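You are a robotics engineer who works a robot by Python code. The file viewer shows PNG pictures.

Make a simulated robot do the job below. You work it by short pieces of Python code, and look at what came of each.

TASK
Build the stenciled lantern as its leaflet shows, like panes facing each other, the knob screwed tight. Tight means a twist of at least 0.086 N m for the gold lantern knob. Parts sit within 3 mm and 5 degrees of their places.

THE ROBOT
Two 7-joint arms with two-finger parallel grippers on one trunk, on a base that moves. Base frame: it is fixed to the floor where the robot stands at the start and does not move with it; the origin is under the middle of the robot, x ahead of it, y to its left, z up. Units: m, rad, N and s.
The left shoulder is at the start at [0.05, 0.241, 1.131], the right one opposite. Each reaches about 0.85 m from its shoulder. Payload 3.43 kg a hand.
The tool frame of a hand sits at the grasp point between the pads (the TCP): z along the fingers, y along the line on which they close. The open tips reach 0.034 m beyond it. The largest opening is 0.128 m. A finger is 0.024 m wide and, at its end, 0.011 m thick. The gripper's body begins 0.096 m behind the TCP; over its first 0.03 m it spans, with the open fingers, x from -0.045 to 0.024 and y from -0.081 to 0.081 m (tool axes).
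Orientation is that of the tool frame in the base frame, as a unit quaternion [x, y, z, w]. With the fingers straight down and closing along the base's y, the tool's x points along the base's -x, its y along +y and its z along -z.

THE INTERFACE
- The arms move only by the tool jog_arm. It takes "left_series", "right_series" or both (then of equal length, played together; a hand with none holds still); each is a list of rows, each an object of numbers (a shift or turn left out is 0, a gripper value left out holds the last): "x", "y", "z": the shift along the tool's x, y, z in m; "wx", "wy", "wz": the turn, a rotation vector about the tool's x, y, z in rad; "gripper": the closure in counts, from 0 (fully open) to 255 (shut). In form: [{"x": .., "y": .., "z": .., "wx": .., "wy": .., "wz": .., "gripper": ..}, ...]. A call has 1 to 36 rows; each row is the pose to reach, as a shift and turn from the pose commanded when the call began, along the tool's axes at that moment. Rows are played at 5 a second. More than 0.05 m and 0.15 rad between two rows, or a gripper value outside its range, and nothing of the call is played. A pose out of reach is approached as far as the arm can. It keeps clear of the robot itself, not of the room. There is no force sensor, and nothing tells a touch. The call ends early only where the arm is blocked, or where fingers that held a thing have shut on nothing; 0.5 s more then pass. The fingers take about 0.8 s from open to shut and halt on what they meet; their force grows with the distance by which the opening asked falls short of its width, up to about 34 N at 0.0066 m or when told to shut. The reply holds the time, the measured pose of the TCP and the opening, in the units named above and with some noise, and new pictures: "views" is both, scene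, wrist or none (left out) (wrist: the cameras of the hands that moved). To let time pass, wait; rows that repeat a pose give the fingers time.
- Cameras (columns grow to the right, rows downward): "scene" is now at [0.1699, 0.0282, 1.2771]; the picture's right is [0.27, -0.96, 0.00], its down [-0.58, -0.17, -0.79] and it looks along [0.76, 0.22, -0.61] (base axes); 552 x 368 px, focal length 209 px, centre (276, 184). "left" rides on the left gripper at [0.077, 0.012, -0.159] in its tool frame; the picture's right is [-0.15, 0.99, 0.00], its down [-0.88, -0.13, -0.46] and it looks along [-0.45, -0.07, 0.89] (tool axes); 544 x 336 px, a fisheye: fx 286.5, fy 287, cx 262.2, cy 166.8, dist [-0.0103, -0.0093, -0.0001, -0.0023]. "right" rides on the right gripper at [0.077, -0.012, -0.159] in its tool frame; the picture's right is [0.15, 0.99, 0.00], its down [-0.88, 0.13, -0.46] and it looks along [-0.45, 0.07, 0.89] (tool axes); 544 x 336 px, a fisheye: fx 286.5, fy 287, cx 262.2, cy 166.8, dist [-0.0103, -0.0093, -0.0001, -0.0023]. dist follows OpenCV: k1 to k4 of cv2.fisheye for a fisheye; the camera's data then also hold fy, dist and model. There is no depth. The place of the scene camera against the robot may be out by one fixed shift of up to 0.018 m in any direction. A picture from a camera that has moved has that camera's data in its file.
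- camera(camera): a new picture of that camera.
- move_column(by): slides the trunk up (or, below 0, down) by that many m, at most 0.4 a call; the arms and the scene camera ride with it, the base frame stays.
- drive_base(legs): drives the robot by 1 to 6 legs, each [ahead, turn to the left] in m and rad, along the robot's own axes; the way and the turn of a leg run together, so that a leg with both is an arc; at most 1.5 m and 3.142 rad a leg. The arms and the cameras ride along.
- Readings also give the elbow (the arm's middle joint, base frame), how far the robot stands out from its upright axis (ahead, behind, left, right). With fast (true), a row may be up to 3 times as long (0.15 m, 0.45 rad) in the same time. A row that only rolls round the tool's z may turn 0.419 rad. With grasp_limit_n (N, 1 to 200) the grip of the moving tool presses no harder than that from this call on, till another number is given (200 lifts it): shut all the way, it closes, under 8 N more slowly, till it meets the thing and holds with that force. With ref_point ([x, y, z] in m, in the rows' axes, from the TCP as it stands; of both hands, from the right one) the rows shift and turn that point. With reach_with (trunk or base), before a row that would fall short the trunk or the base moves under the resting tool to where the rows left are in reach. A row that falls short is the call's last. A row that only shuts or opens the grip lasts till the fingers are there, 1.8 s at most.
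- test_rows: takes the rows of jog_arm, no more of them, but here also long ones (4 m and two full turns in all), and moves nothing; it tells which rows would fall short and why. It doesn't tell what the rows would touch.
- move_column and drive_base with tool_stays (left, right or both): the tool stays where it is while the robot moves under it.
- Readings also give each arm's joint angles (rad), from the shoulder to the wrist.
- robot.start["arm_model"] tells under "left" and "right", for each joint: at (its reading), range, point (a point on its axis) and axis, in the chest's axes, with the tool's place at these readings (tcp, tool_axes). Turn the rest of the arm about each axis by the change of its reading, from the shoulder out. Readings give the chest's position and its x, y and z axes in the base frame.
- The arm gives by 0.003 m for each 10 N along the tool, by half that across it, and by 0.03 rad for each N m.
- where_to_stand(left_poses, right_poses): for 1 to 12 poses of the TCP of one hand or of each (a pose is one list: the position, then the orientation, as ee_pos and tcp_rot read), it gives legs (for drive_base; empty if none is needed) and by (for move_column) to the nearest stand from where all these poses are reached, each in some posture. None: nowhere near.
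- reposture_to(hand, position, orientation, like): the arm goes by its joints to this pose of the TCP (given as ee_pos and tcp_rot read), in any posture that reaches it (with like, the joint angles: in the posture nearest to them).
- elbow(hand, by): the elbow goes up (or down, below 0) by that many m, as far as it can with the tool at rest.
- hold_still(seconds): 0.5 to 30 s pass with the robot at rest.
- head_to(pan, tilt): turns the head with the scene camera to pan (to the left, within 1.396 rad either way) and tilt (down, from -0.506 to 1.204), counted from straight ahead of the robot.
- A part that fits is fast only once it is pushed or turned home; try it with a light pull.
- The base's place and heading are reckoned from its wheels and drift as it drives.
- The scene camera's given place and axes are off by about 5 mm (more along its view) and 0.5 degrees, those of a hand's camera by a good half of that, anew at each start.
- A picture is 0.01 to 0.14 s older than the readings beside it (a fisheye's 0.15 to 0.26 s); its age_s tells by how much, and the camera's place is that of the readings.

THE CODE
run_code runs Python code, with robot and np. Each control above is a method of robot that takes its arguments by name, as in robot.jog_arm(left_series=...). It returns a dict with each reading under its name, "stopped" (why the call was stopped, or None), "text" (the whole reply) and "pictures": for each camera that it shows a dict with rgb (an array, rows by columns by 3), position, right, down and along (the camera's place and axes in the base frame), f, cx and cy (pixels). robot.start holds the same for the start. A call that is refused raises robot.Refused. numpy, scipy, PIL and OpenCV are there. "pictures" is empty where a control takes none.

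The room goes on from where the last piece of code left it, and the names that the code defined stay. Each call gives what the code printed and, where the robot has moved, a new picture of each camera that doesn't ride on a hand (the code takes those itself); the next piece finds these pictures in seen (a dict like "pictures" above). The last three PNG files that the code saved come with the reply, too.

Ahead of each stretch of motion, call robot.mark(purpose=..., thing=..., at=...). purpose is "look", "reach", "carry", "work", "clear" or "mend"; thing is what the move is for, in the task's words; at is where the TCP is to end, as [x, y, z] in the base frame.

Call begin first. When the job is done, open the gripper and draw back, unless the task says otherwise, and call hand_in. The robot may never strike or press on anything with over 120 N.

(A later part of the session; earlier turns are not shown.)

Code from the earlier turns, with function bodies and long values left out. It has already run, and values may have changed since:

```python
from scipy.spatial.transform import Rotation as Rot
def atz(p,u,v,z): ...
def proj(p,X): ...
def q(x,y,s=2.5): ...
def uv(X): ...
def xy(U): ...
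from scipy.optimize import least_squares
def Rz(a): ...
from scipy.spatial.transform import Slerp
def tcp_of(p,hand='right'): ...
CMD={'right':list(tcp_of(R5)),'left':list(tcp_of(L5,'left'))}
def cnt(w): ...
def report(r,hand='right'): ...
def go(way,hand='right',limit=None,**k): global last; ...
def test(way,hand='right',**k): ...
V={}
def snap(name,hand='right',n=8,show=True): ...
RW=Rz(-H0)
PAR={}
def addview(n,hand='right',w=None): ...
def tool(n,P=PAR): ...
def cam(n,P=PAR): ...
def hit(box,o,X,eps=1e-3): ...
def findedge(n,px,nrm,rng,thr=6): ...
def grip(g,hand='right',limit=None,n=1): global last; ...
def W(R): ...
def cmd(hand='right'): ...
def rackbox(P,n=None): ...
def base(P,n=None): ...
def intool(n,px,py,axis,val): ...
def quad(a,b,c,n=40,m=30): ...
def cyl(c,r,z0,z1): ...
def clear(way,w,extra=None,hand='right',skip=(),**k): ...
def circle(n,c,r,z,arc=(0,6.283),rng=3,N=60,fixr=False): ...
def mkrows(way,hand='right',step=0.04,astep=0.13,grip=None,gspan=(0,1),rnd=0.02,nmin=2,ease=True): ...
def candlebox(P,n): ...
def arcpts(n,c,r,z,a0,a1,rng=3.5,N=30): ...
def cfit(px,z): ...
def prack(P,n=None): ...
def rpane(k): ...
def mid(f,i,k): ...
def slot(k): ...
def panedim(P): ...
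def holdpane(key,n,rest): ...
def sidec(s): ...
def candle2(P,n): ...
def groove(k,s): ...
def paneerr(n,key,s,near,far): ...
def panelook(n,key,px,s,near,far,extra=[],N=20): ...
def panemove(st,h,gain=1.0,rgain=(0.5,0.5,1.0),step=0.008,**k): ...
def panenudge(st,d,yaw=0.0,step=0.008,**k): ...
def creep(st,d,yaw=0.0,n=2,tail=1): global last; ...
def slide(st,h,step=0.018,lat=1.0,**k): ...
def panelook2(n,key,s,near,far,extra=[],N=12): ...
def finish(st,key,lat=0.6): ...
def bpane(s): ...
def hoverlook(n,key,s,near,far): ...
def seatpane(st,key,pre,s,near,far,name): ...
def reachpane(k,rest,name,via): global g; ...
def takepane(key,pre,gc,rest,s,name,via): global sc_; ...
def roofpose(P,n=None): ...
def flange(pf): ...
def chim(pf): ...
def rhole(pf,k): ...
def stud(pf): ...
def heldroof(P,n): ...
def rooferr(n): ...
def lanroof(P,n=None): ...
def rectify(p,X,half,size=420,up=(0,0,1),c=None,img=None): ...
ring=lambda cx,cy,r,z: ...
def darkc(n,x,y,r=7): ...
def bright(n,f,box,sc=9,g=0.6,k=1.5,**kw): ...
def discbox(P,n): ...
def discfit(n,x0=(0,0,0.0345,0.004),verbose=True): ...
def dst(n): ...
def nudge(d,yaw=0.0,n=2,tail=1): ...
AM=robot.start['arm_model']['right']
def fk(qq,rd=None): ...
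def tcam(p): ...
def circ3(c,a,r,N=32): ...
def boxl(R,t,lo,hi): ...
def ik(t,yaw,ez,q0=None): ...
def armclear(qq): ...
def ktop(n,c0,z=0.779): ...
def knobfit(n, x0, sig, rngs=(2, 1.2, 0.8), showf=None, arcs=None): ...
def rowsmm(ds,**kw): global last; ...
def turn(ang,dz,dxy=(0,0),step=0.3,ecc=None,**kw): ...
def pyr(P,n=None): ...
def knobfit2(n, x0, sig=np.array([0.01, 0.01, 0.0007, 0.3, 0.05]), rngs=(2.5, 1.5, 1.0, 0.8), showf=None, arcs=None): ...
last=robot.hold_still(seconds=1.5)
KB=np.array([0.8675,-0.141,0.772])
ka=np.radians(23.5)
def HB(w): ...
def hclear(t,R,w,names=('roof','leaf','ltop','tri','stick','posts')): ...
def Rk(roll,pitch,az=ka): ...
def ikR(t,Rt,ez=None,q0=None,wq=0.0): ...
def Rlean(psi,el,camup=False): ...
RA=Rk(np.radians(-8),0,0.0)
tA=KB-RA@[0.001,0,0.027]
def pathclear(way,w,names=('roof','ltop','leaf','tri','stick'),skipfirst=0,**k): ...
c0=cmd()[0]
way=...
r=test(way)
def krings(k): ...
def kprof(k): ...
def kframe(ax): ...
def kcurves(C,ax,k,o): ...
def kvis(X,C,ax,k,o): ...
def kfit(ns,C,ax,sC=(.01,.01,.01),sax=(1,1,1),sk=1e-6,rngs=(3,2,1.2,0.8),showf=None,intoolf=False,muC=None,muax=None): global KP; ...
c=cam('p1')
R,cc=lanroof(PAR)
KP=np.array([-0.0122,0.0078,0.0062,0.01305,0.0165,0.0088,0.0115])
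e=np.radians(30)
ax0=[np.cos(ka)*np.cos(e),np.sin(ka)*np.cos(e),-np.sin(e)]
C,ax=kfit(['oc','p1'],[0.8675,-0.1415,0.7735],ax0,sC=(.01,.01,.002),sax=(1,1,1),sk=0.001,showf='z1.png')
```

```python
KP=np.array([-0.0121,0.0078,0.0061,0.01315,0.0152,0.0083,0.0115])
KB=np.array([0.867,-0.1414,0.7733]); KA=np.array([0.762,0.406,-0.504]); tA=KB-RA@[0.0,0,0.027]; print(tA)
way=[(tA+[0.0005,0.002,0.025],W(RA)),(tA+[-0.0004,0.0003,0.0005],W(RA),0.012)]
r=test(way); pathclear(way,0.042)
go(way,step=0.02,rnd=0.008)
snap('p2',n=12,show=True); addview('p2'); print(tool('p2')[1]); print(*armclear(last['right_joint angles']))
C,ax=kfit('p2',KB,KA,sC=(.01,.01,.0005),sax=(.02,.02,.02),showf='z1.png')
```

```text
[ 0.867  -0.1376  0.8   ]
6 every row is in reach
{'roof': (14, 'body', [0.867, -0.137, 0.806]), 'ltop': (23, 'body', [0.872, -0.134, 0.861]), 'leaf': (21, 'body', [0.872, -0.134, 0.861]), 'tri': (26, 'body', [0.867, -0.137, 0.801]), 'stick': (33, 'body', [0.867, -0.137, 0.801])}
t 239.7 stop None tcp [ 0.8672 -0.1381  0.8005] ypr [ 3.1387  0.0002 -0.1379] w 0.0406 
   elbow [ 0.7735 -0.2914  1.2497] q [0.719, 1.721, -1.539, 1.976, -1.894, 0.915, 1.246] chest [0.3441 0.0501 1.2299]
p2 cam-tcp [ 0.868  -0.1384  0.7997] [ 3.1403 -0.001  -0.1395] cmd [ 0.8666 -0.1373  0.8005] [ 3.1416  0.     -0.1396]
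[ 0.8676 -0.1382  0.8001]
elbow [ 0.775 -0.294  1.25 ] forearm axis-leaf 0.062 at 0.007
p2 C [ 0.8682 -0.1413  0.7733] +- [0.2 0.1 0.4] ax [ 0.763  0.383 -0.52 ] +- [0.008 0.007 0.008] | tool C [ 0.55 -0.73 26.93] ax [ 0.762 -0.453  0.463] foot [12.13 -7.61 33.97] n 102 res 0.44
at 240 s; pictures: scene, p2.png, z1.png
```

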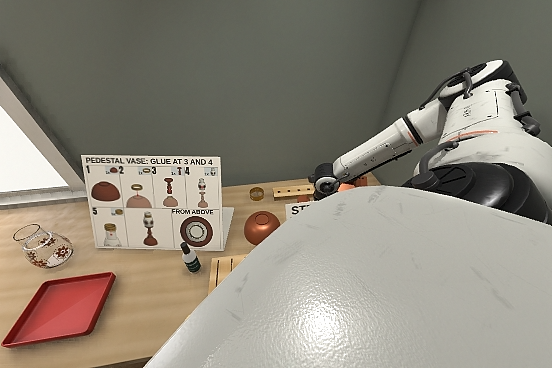

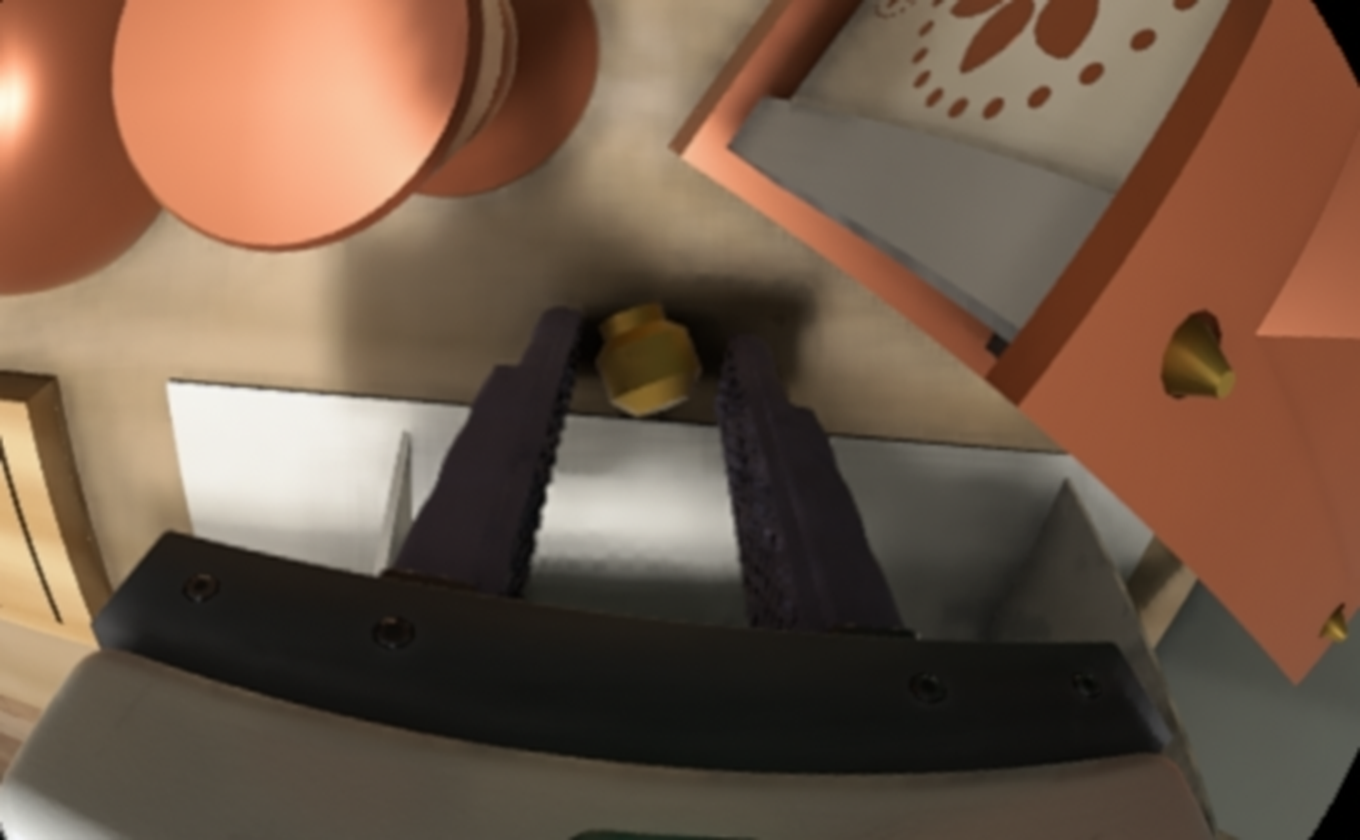

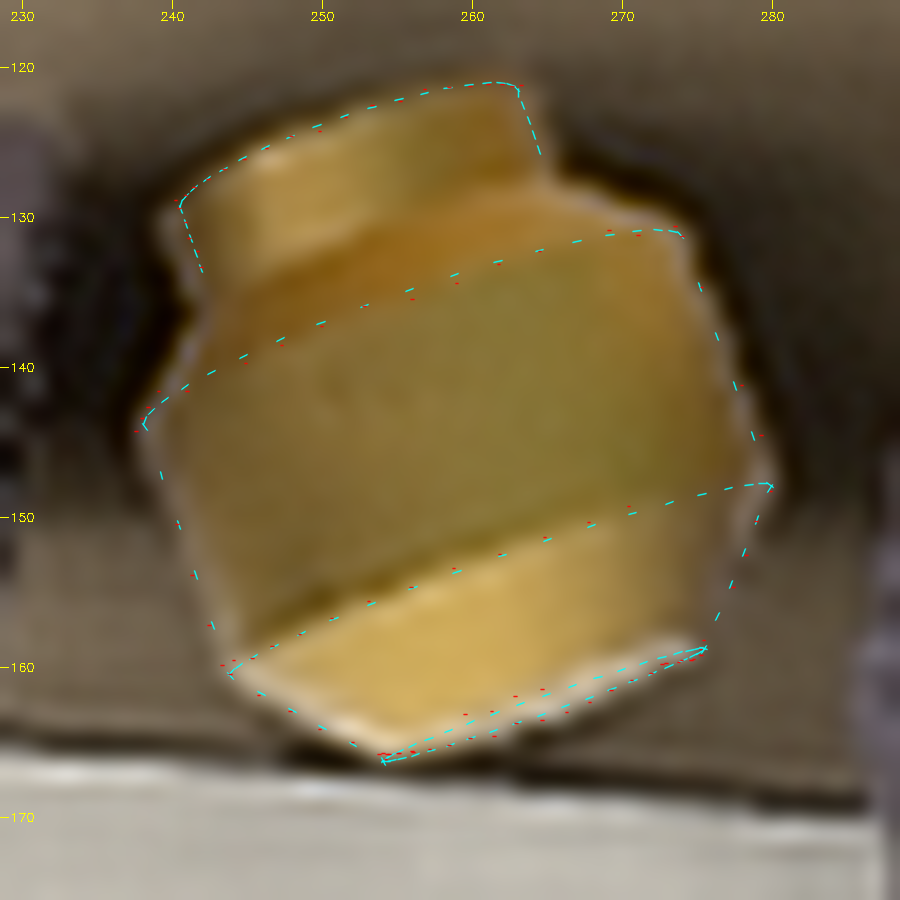

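```python
grip(255,limit=14)
snap('p3',n=12,show=False); addview('p3')
C,ax=kfit('p3',C,ax,sC=(.01,.01,.0007),sax=(.1,.1,.1),showf='z1.png')
rg=np.array(AM['range'])
for P0 in [(0.74,0.38),(0.78,0.38),(0.78,0.42),(0.81,0.40)]:
  for psi in (0,15,30):
    Pf=np.r_[P0,0.7735]; x=np.array(last['right_joint angles']); x[6]=1.5
    x,e=ikR(np.array([0.80,0.2,1.08]),Rlean(np.radians(psi),np.pi/2,True),None,x,0.3)
    for el in (90,75,60,45,30):
        R=Rlean(np.radians(psi),np.radians(el),True); x,e=ikR(Pf-0.025*R[:,2],R,None,x,0.3)
    print(P0,psi,x.round(2),round(e,2),'margin',np.minimum(x-rg[:,0],rg[:,1]-x).min().round(2),*armclear(x))
```

```text
t 240.9 stop None tcp [ 0.8674 -0.138   0.8004] ypr [ 3.1387  0.0002 -0.1379] w 0.0282 
   elbow [ 0.7735 -0.2914  1.2497] q [0.719, 1.721, -1.539, 1.976, -1.894, 0.915, 1.244] chest [0.344  0.0502 1.2299]
p3 cam-tcp [ 0.868  -0.1383  0.7996] [ 3.1404 -0.0011 -0.1393] cmd [ 0.8666 -0.1373  0.8005] [ 3.1416  0.     -0.1396]
p3 C [ 0.8671 -0.1421  0.774 ] +- [0.2 0.2 0.5] ax [ 0.759  0.377 -0.531] +- [0.009 0.008 0.008] | tool C [-0.58  0.32 26.28] ax [ 0.758 -0.448  0.475] foot [10.94 -6.49 33.49] n 78 res 0.44
(0.74, 0.38) 0 [ 1.05 -0.26 -2.12  0.95 -2.55  1.75  2.43] 0.0 margin 0.15 elbow [0.655 0.177 1.075] forearm axis-leaf 0.254 at 0.254
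(0.74, 0.38) 15 [ 1.05 -0.07 -2.09  1.28 -2.8   1.74  2.36] 0.0 margin 0.06 elbow [0.703 0.147 1.068] forearm axis-leaf 0.205 at 0.254
(0.74, 0.38) 30 [ 1.18  0.01 -2.28  1.51 -2.86  1.61  2.41] 0.0 margin 0.0 elbow [0.737 0.142 1.099] forearm axis-leaf 0.189 at 0.254
(0.78, 0.38) 0 [ 1.08 -0.18 -2.09  0.96 -2.58  1.69  2.39] 0.0 margin 0.22 elbow [0.678 0.168 1.078] forearm axis-leaf 0.236 at 0.254
(0.78, 0.38) 15 [ 1.06  0.02 -2.05  1.28 -2.85  1.67  2.31] 0.0 margin 0.01 elbow [0.725 0.132 1.071] forearm axis-leaf 0.182 at 0.254
(0.78, 0.38) 30 [ 1.23  0.07 -2.31  1.51 -2.86  1.52  2.42] 0.0 margin 0.0 elbow [0.755 0.134 1.113] forearm axis-leaf 0.177 at 0.254
(0.78, 0.42) 0 [ 1.04 -0.34 -2.14  0.64 -2.52  1.56  2.28] 0.0 margin 0.06 elbow [0.63  0.186 1.076] forearm axis-leaf 0.272 at 0.254
(0.78, 0.42) 15 [ 1.08 -0.11 -2.09  1.08 -2.77  1.57  2.28] 0.0 margin 0.09 elbow [0.697 0.157 1.078] forearm axis-leaf 0.218 at 0.254
(0.78, 0.42) 30 [ 1.19  0.02 -2.23  1.34 -2.86  1.45  2.32] 0.0 margin 0.0 elbow [0.739 0.142 1.102] forearm axis-leaf 0.19 at 0.254
(0.81, 0.4) 0 [ 1.08 -0.2  -2.1   0.81 -2.57  1.59  2.32] 0.0 margin 0.2 elbow [0.672 0.172 1.08 ] forearm axis-leaf 0.241 at 0.254
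(0.81, 0.4) 15 [ 1.08  0.01 -2.04  1.18 -2.84  1.57  2.27] 0.0 margin 0.02 elbow [0.727 0.135 1.076] forearm axis-leaf 0.185 at 0.254
(0.81, 0.4) 30 [ 1.24  0.09 -2.3   1.41 -2.86  1.42  2.38] 0.0 margin 0.0 elbow [0.76  0.131 1.116] forearm axis-leaf 0.175 at 0.254
at 241 s; pictures: scene, z1.png
```

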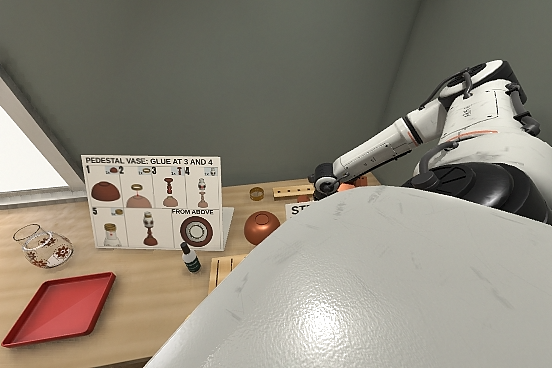

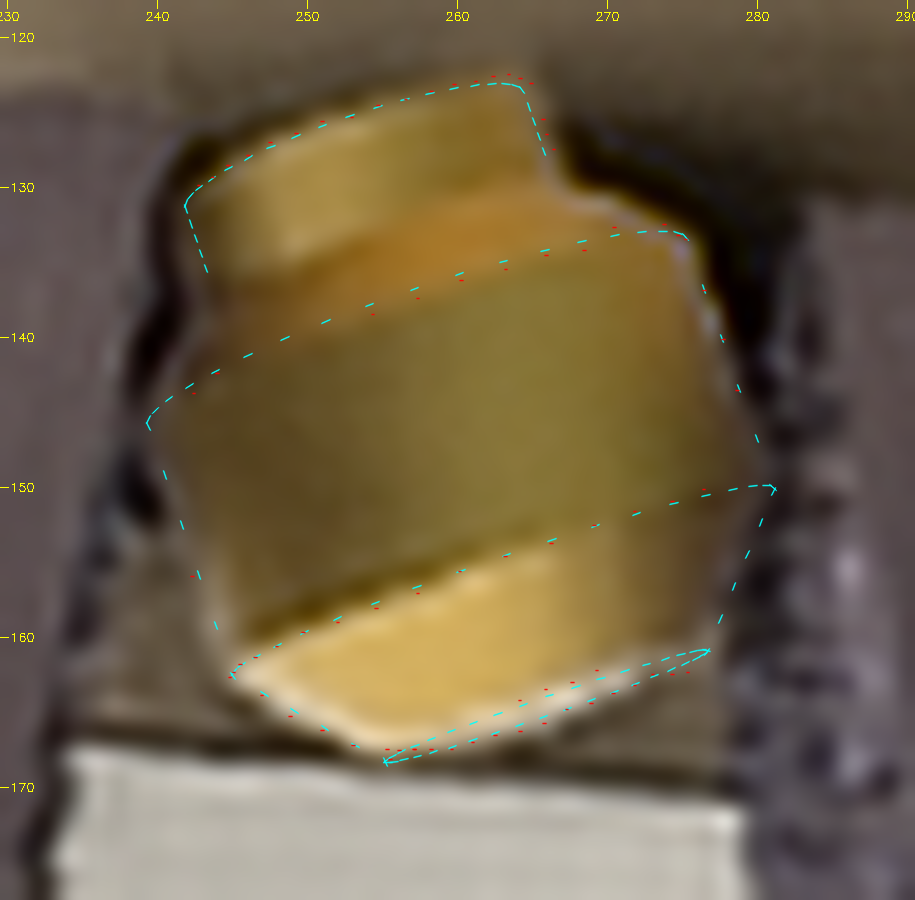

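```python
CK=np.array([-0.0008,0.0003,0.0268]); AK=np.array([0.76,-0.45,0.468])
RB=Rz(np.radians(-22))@RA; Pf=np.array([0.78,0.385,0.7733]); tB=Pf-RB@CK; print(tB,RB@AK)
way=[(tA+[0.0005,0.002,0.025],W(RA),0.015),((0.873,-0.134,0.87),W(RA),0.028),((0.877,-0.133,0.95),W(RA)),((0.885,-0.11,1.02),W(RA)),((0.875,0.05,1.06),W(RA)),((0.80,0.29,1.01),W(RB)),(tB+[0,-0.005,0.09],W(RB)),(tB+[0,0,0.03],W(RB),0.03),(tB+[0,0,0.008],W(RB),0.014)]
r=test(way); pathclear(way,0.028,names=('roof','ltop','leaf','tri','stick','vleaf','glue','bowl'))
robot.mark(purpose='mend',thing='gold lantern knob (lay it where it can be gripped upright)',at=list(map(float,xy(tB))))
if 'every row' in r['text']:
    go(way)
    snap('p4',n=12); addview('p4'); print(tool('p4')[1])
    C,ax=kfit('p4',CK,AK,sC=(.01,.01,.0007),sax=(.1,.1,.1),intoolf=True,showf='z1.png')
```

```text
[0.7823 0.3884 0.7998] [ 0.8472  0.0681 -0.5261]
28 every row is in reach
{'roof': (14, 'body', [0.867, -0.137, 0.808]), 'ltop': (21, 'body', [0.873, -0.134, 0.878]), 'leaf': (20, 'body', [0.873, -0.134, 0.878]), 'tri': (28, 'body', [0.867, -0.137, 0.808]), 'stick': (34, 'body', [0.867, -0.137, 0.808]), 'glue': (46, 'f111', [0.791, 0.338, 0.948])}
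t 247.0 stop None tcp [0.7827 0.3889 0.8084] ypr [ 2.7617  0.0524 -0.1258] w 0.0282 
   elbow [0.7641 0.1325 1.1298] q [1.239, 0.127, -1.602, 0.794, -1.71, 1.419, 1.909] chest [0.3425 0.0522 1.2301]
p4 cam-tcp [0.7833 0.3893 0.8085] [ 2.762   0.0513 -0.1265] cmd [0.7823 0.3884 0.8078] [ 2.761   0.0522 -0.1296]
[0.783  0.3891 0.8084]
p4 C [0.7809 0.3858 0.7813] +- [0.2 0.1 0.5] ax [ 0.871  0.084 -0.484] +- [0.01  0.008 0.012] | tool C [-0.67  0.08 27.39] ax [ 0.777 -0.466  0.424] foot [11.13 -7.   33.84] n 73 res 0.3
at 247 s; pictures: scene, p4.png, z1.png
```

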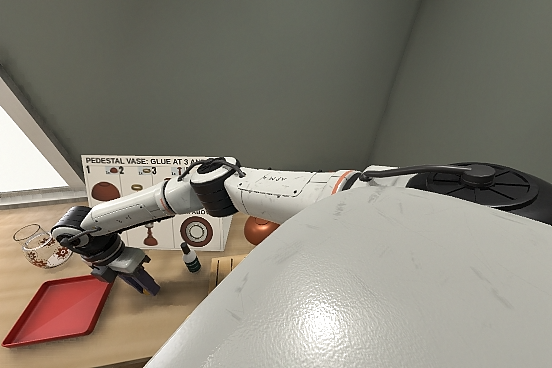

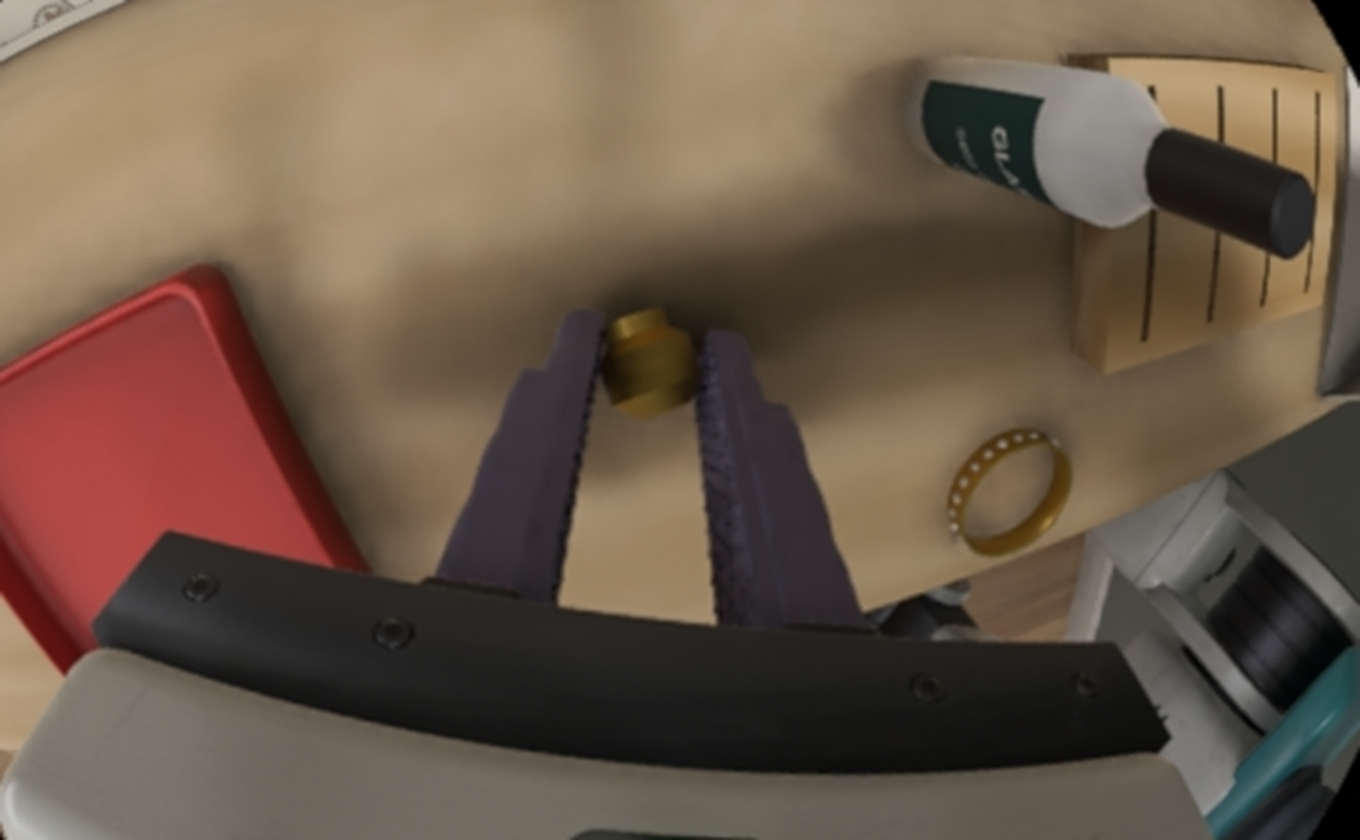

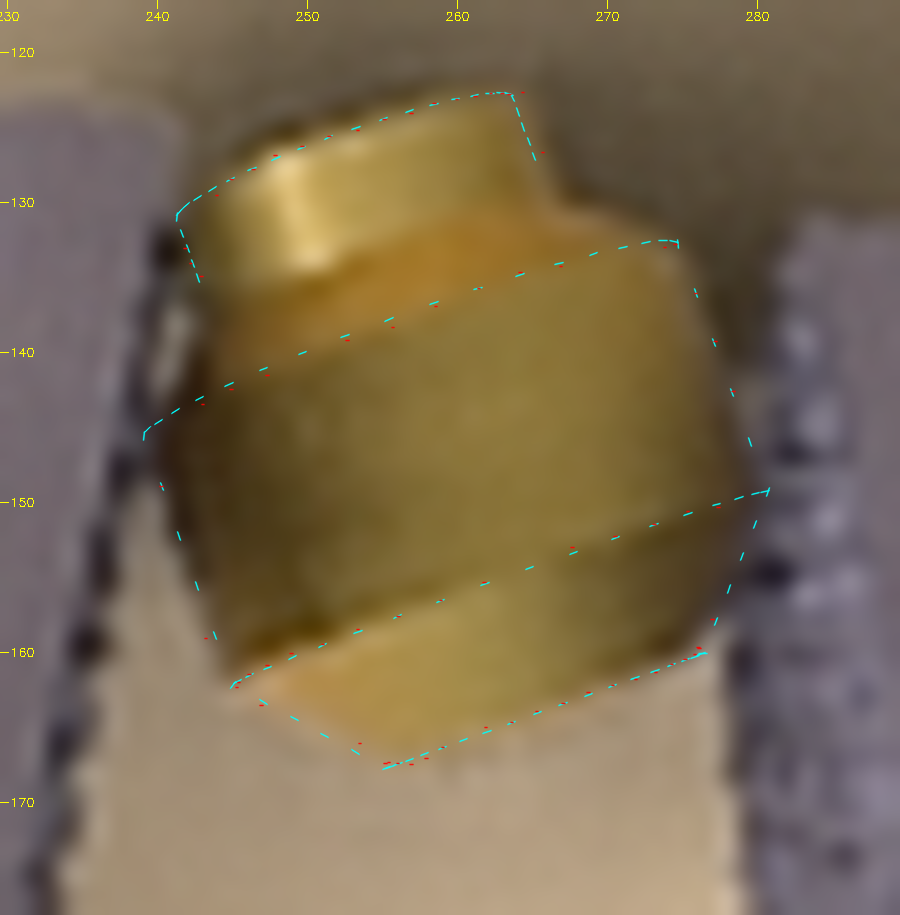

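```python
nudge((0,0,-9.2),n=3)
grip(cnt(0.042),n=2)
snap('p5',n=12,show=False); addview('p5'); print(tool('p5')[1])
C,ax=kfit('p5',[-0.0007,0,0.0268],[0.777,-0.466,0.424],sC=(.01,.01,.0007),sax=(.2,.2,.2),intoolf=True,showf='z1.png')
```

```text
t 247.8 stop None tcp [0.7835 0.388  0.7999] ypr [ 2.7617  0.0524 -0.1258] w 0.0282 
   elbow [0.761  0.1331 1.1248] q [1.225, 0.112, -1.606, 0.759, -1.714, 1.405, 1.892] chest [0.3423 0.0521 1.2302]
t 249.0 stop None tcp [0.7843 0.3878 0.7993] ypr [ 2.7617  0.0524 -0.1258] w 0.0422 
   elbow [0.761  0.1331 1.1248] q [1.223, 0.11, -1.606, 0.757, -1.714, 1.403, 1.892] chest [0.3424 0.0521 1.2301]
p5 cam-tcp [0.7833 0.388  0.7996] [ 2.7622  0.0519 -0.1288] cmd [0.7823 0.3884 0.7986] [ 2.761   0.0522 -0.1296]
[0.7838 0.3879 0.7995]
p5 C [0.7821 0.3858 0.7727] +- [0.3 0.1 0.6] ax [ 0.922  0.159 -0.354] +- [0.01  0.012 0.014] | tool C [-0.77 -1.09 26.84] ax [ 0.796 -0.536  0.283] foot [11.32 -9.24 31.13] n 30 res 0.41
at 249 s; pictures: scene, z1.png
```

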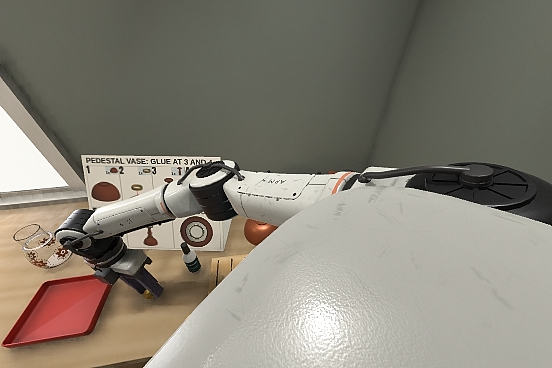

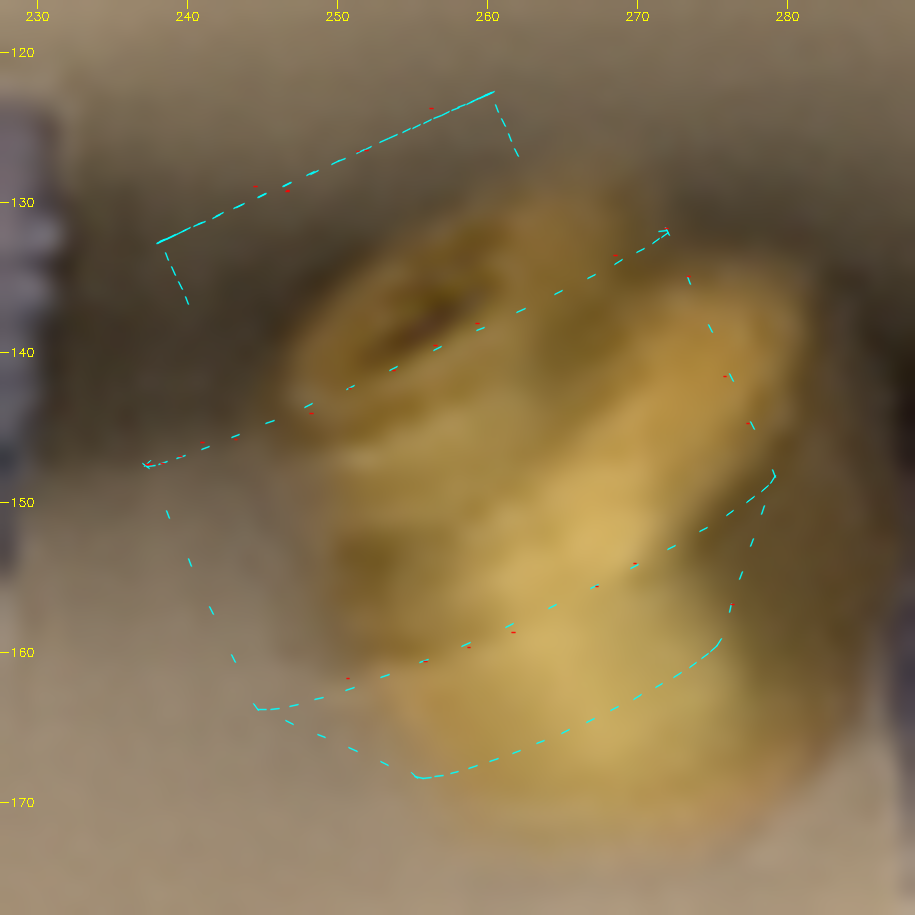

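```python
last=robot.hold_still(seconds=0.8); report(last)
snap('p6',n=12,show=False); addview('p6')
bright('p6','z1.png',(215,110,315,200),11,g=0.7,k=1.3,sig=0.85)
```

```text
t 250.2 stop None tcp [0.7846 0.3879 0.7995] ypr [ 2.7617  0.0524 -0.1258] w 0.0422 
   elbow [0.761  0.1331 1.1248] q [1.225, 0.11, -1.606, 0.757, -1.714, 1.403, 1.892] chest [0.3425 0.0522 1.2301]
p6 cam-tcp [0.7835 0.388  0.7998] [ 2.7619  0.0517 -0.1287] cmd [0.7823 0.3884 0.7986] [ 2.761   0.0522 -0.1296]
at 250 s; pictures: scene, z1.png
```

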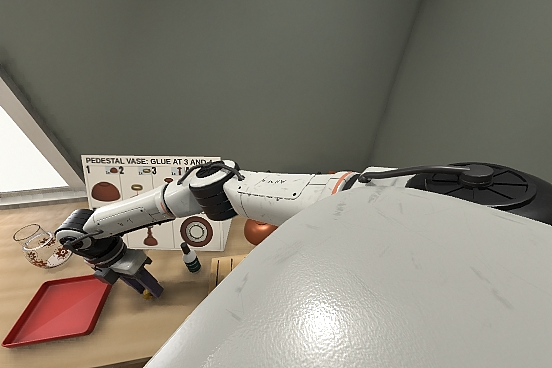

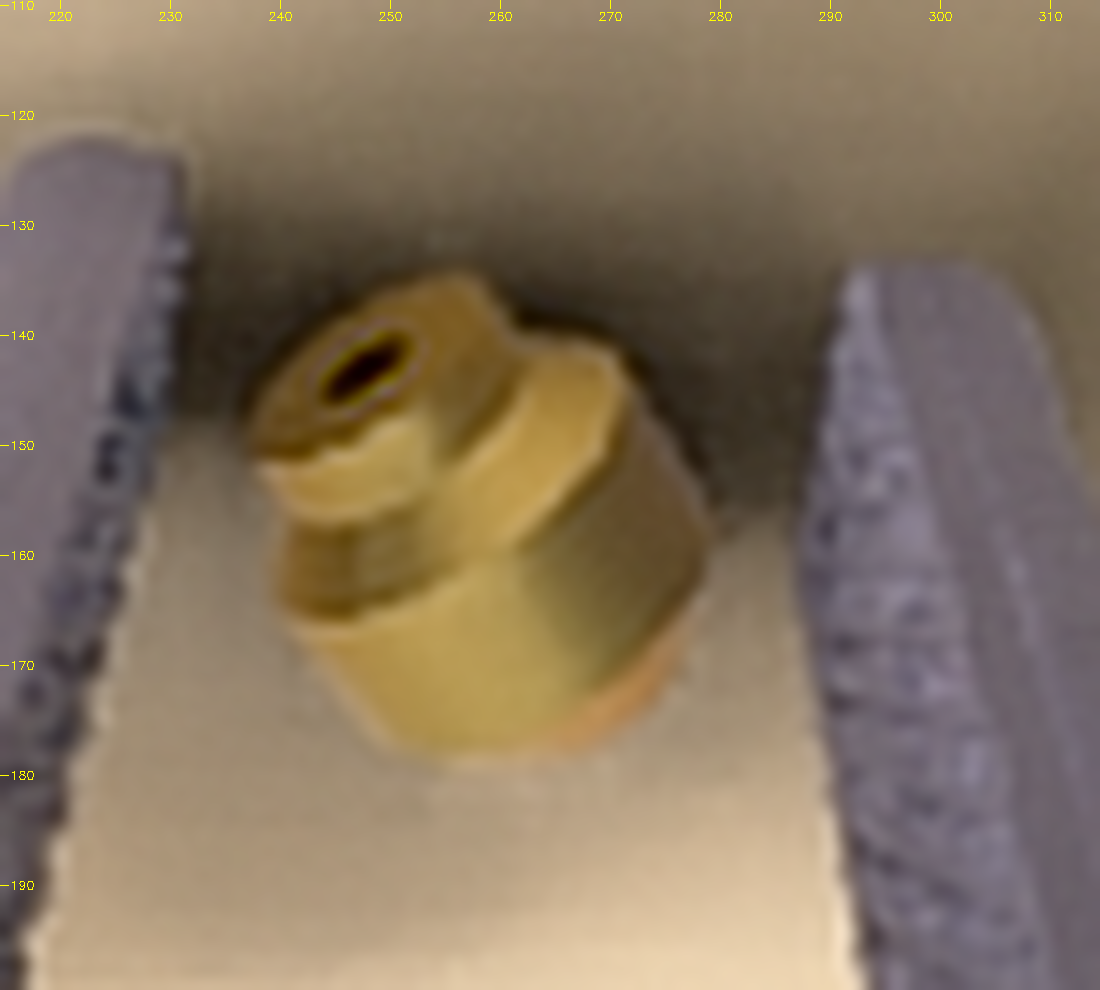

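```python
c=cam('p6'); C0=atz(c,258.5,159.5,0.772); F0=atz(c,247.8,143,0.772); print(C0,F0,np.linalg.norm(F0-C0))
a0=(F0-C0)/np.linalg.norm(F0-C0)
C,ax=kfit('p6',C0,a0,sC=(.01,.01,.0007),sax=(.2,.2,.03),showf='z1.png')
psi=np.arctan2(ax[1],ax[0]); print(np.degrees(psi))
for el,cu in ((45,True),(42,True),(45,False),(48,False)):
    x=np.array(last['right_joint angles']); x[6]-=0 if cu else 3.0
    R=Rlean(psi,np.radians(el),cu); x,e=ikR(C-0.0285*R[:,2],R,None,x,0.3); print(el,cu,x.round(2),round(e,2),*armclear(x))
```

```text
[0.7729 0.3877 0.772 ] [0.7874 0.3919 0.772 ] 0.015112228990364981
p6 C [0.7731 0.387  0.7717] +- [0.2 0.1 0.5] ax [0.943 0.33  0.033] +- [0.01  0.009 0.008] | tool C [-9.76  1.04 28.37] ax [ 0.752 -0.648 -0.124] foot [ 1.67 -8.81 26.49] n 97 res 0.4
19.282914666326185
45 True [ 1.24  0.11 -2.08  1.45 -2.58  1.46  2.26] 0.0 elbow [0.761 0.133 1.121] forearm axis-leaf 0.185 at 0.254
42 True [ 1.23  0.08 -2.11  1.44 -2.61  1.49  2.3 ] 0.0 elbow [0.755 0.138 1.118] forearm axis-leaf 0.19 at 0.254
45 False [ 1.27  0.09 -2.11  1.45 -2.55  1.45 -0.86] 0.0 elbow [0.76  0.137 1.127] forearm axis-leaf 0.191 at 0.254
48 False [ 1.27  0.12 -2.08  1.46 -2.51  1.42 -0.9 ] 0.0 elbow [0.766 0.132 1.13 ] forearm axis-leaf 0.187 at 0.254
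at 250 s; pictures: z1.png
```

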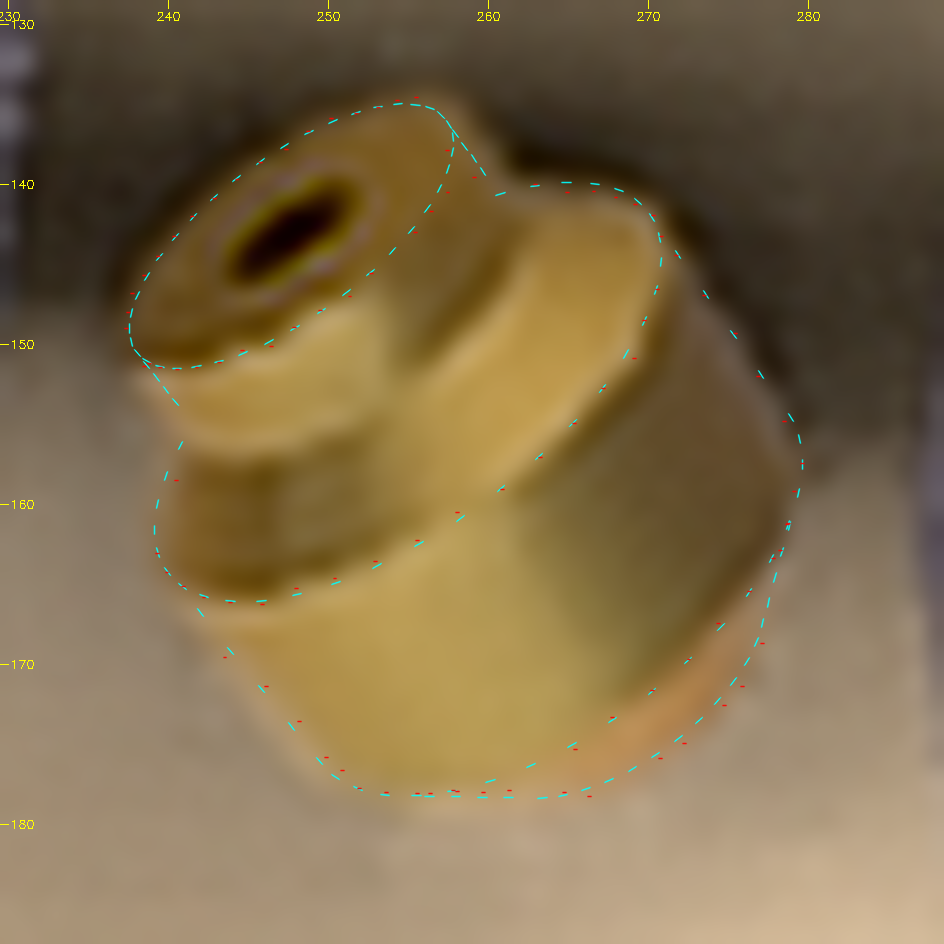

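```python
KC=np.array([0.7731,0.387,0.772]); R45=Rlean(psi,np.radians(45),True); t45=KC-0.0295*R45[:,2]
c0=cmd()[0]
Rm=Slerp([0,1],Rot.from_matrix([RB,R45]))(0.85).as_matrix()
way=[(c0+[0,0,0.026],W(RB),0.015),(KC+[0,0,0.032]-0.0295*Rm[:,2],W(Rm)),(t45+[0,0,0.022],W(R45)),(t45+[0,0,0.006],W(R45),0.01)]
r=test(way,rnd=0.008); pathclear(way,0.044,names=('vleaf','glue','leaf'))
robot.mark(purpose='mend',thing='gold lantern knob (slanted grip to stand it up)',at=list(map(float,xy(t45))))
if 'every row' in r['text']:
    go(way,rnd=0.008)
    snap('p7',n=12); addview('p7'); print(tool('p7')[1])
    C,ax=kfit('p7',KC,[np.cos(psi),np.sin(psi),0],sC=(.01,.01,.0005),sax=(.2,.2,.02),showf='z1.png')
    print('err',(C-(tool('p7')[1]+0.0295*tool('p7')[0][:,2]))*1000)
```

```text
14 every row is in reach
{'glue': (61, 'body', [0.782, 0.388, 0.806])}
t 253.3 stop None tcp [0.7547 0.3808 0.799 ] ypr [-2.6889 -0.7354  0.3178] w 0.0422 
   elbow [0.762  0.143  1.1364] q [1.304, 0.079, -2.138, 1.464, -2.51, 1.443, 2.307] chest [0.3424 0.0505 1.2284]
Traceback (most recent call last):
  File "code159", line 9, in <module>
    snap('p7',n=12); addview('p7'); print(tool('p7')[1])
    ~~~~^^^^^^^^^^^
  File "code14", line 57, in snap
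    t,R=tcp_of(p,hand); print(name,'cam-tcp',uv(t),yawof(R),'cmd',uv(CMD[hand][0]),yawof(CMD[hand][1]))
        ~~~~~~^^^^^^^^
  File "code14", line 9, in tcp_of
    R=Rm(p)@MR[hand].T; return np.array(p['position'])-R@MT[hand],R
      ~~^^^
TypeError: 'numpy.ndarray' object is not callable
at 253 s; pictures: scene
```

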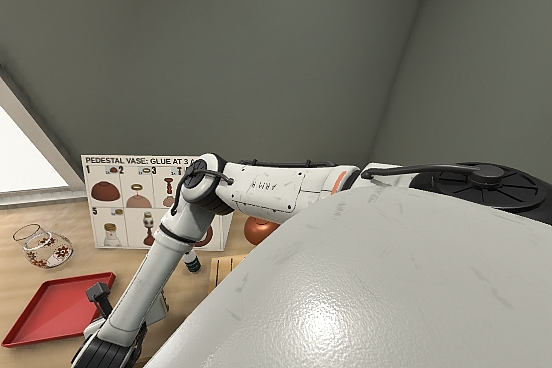

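```python
import linecache
src=''.join(linecache.getlines('code14')); print([l for l in src.splitlines() if 'def Rm' in l])
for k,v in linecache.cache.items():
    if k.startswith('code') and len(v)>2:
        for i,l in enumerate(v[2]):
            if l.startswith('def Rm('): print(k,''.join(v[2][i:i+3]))
def Rm(p):
    U_,_,Vt=np.linalg.svd(np.c_[p['right'],p['down'],p['along']]); return U_@Vt
print(np.abs(RW@tcp_of(V['p6'],'right')[1]-V['p6']['T'][0]).max())
snap('p7',n=12); addview('p7'); print(tool('p7')[1])
C,ax=kfit('p7',KC,[np.cos(psi),np.sin(psi),0],sC=(.01,.01,.0005),sax=(.2,.2,.02),showf='z1.png')
print('err',(C-(tool('p7')[1]+0.0295*tool('p7')[0][:,2]))*1000)
```

```text
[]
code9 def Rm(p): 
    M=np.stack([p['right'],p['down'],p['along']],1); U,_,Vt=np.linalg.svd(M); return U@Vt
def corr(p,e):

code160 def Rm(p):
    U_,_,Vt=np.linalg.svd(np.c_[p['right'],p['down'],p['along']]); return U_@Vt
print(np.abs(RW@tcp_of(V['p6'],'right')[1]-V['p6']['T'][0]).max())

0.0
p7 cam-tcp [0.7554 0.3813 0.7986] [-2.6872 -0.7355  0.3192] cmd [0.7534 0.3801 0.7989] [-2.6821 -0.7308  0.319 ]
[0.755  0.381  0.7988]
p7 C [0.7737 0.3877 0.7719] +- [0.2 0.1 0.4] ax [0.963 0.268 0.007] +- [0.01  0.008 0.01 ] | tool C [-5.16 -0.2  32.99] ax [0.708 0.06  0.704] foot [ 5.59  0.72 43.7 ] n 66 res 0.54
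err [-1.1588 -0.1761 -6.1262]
at 253 s; pictures: p7.png, z1.png
```

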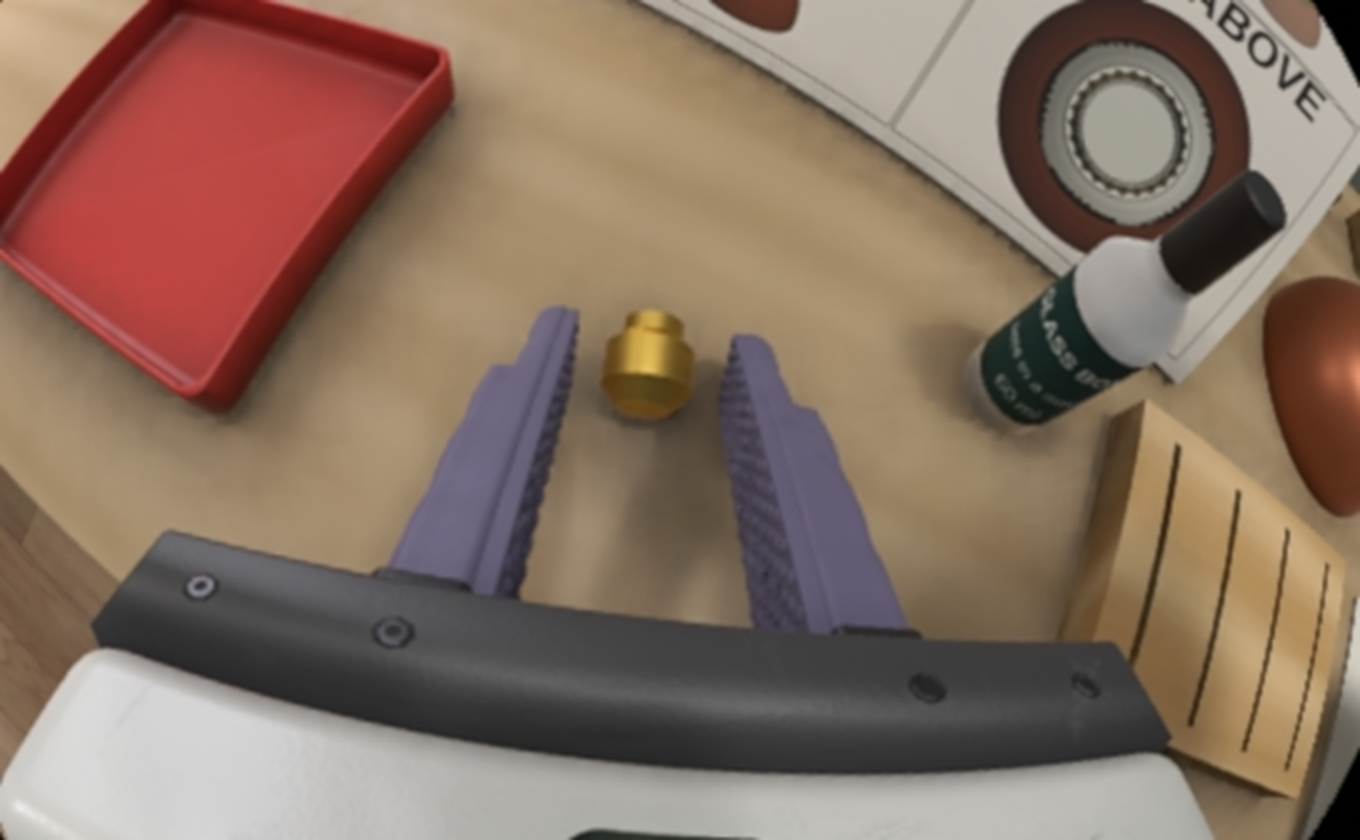

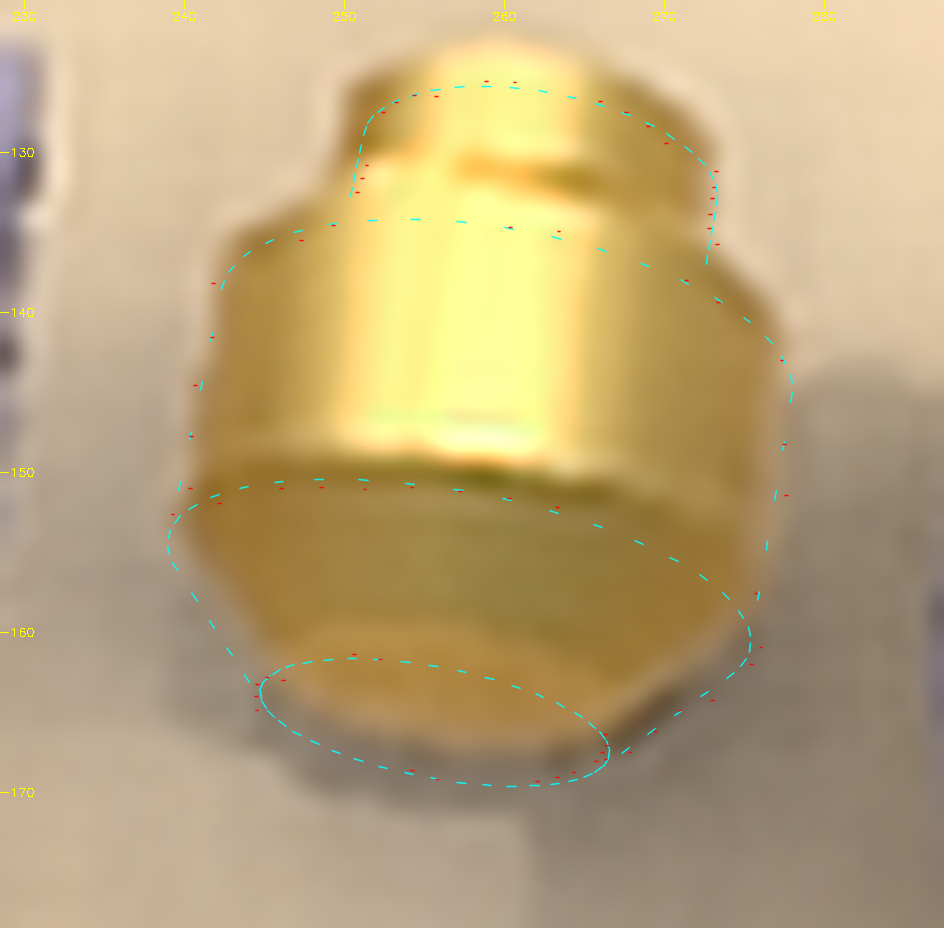

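```python
a_=psi+0.03
C,ax=kfit('p7',C+[0.0016,0.0002,0],[np.cos(a_),np.sin(a_),0],sC=(.01,.01,.0007),sax=(.2,.2,.02),rngs=(1.5,1.2,1,0.8),showf='z1.png')
err=(C-(tool('p7')[1]+0.0295*tool('p7')[0][:,2]))*1000; print('err',err)
```

```text
p7 C [0.7754 0.3884 0.7719] +- [0.2 0.1 0.5] ax [0.951 0.309 0.005] +- [0.01  0.007 0.007] | tool C [-3.89 -0.26 34.28] ax [0.707 0.017 0.707] foot [ 6.86 -0.   45.03] n 116 res 0.41
err [ 0.5309  0.4701 -6.1324]
at 253 s; pictures: z1.png
```

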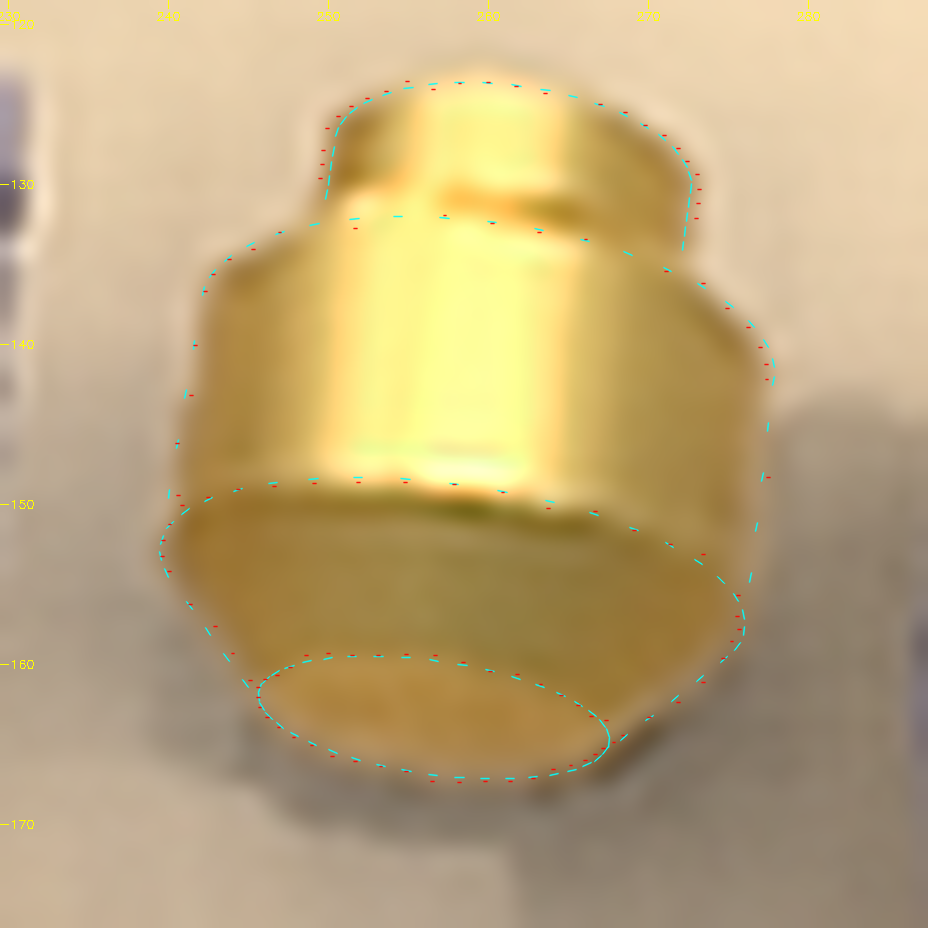

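```python
nudge((0.9,0.5,-6.0),n=3)
grip(255,limit=18)
snap('p8',n=12,show=False); addview('p8'); print(tool('p8')[1])
C,ax=kfit('p8',[0,0,0.0295],[0.707,0,0.707],sC=(.01,.01,.001),sax=(.1,.1,.1),intoolf=True,showf='z1.png')
```

```text
t 254.2 stop None tcp [0.757  0.3805 0.7926] ypr [-2.6899 -0.7357  0.3153] w 0.0422 
   elbow [0.7562 0.141  1.1349] q [1.29, 0.077, -2.143, 1.443, -2.519, 1.431, 2.306] chest [0.3424 0.0505 1.2284]
t 255.6 stop None tcp [0.7555 0.38   0.7931] ypr [-2.6769 -0.7341  0.3246] w 0.0252 
   elbow [0.7595 0.1397 1.1336] q [1.292, 0.079, -2.145, 1.45, -2.524, 1.429, 2.306] chest [0.3424 0.0505 1.2284]
p8 cam-tcp [0.7567 0.3801 0.7926] [-2.6765 -0.7361  0.3262] cmd [0.7543 0.3806 0.7929] [-2.6821 -0.7308  0.319 ]
[0.7561 0.3801 0.7929]
p8 C [0.7743 0.3868 0.7727] +- [0.2 0.1 0.5] ax [0.939 0.343 0.002] +- [0.009 0.006 0.009] | tool C [-0.7  -0.24 27.98] ax [ 0.703 -0.011  0.711] foot [ 9.99 -0.41 38.78] n 97 res 0.39
at 256 s; pictures: scene, z1.png
```

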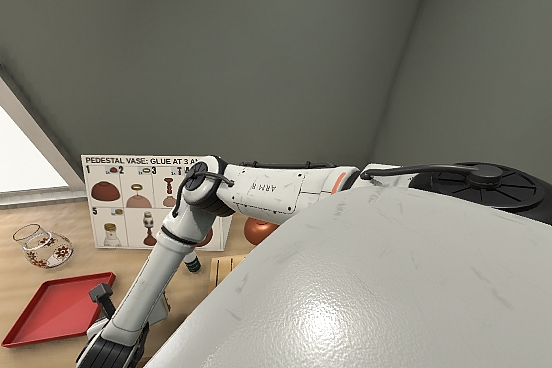

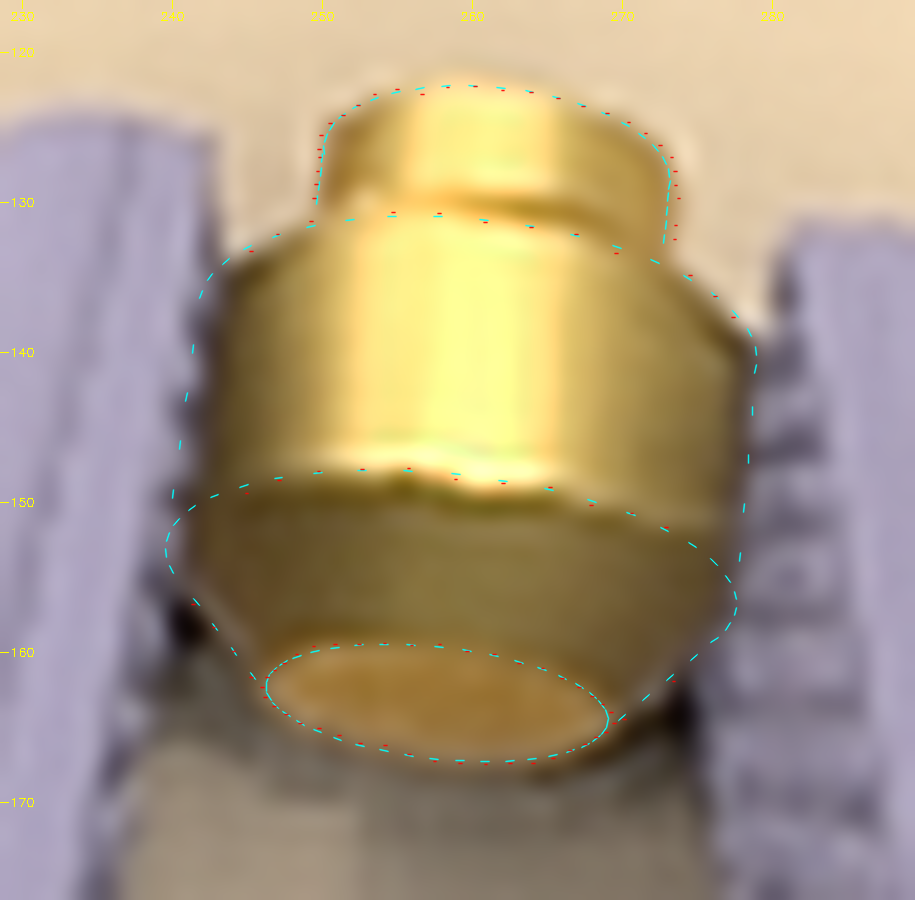

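```python
KP[5]=0.0086
robot.mark(purpose='mend',thing='gold lantern knob (stand it on its foot)',at=list(map(float,xy(cmd()[0]+[0,0,0.001]))))
ds=[(0,0,5,0),(0,0,15,-0.03),(0,0,27,-0.15),(0,0,35,-0.29)]
ds+=[(0,0,35,a) for a in np.linspace(-0.29,-(np.pi-0.29),9)[1:]]
ds+=[(0,0,28,-(np.pi-0.15)),(0,0,19,-(np.pi-0.03)),(0,0,11,-np.pi),(0,0,7,-np.pi),(0,0,6.5,-np.pi)]
def mkr(ds):
    p0,R0_=CMD['right']; return [dict(zip('xyz',map(float,R0_.T@RW.T@np.array(d[:3])/1000)),wz=float(d[3])) for d in ds]
r=robot.test_rows(right_series=mkr(ds)); print(r['text'])
if 'every row' in r['text']:
    rowsmm(ds)
    snap('p9',n=12); addview('p9'); print(tool('p9')[1])
    C,ax=kfit('p9',[-0.0007,0,0.0283],[0.707,0,0.707],sC=(.01,.01,.001),sax=(.1,.1,.1),intoolf=True,showf='z1.png')
```

```text
every row is in reach
t 259.3 stop None tcp [0.7557 0.3789 0.7986] ypr [ 0.4561 -0.7327  0.3122] w 0.0252 
   elbow [0.7418 0.1687 1.1762] q [1.438, -0.021, -2.334, 1.466, -2.344, 1.325, -0.712] chest [0.3424 0.0505 1.2285]
p9 cam-tcp [0.7541 0.381  0.7981] [ 0.458  -0.7297  0.314 ] cmd [0.7543 0.3806 0.7994] [ 0.4595 -0.7308  0.319 ]
[0.7549 0.38   0.7984]
p9 C [0.7746 0.3866 0.7788] +- [0.2 0.1 0.5] ax [ 0.011 -0.006 -1.   ] +- [0.009 0.006 0.009] | tool C [-0.97 -0.17 28.58] ax [ 0.699 -0.006  0.715] foot [ 9.65 -0.26 39.45] n 98 res 0.37
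at 259 s; pictures: scene, p9.png, z1.png
```

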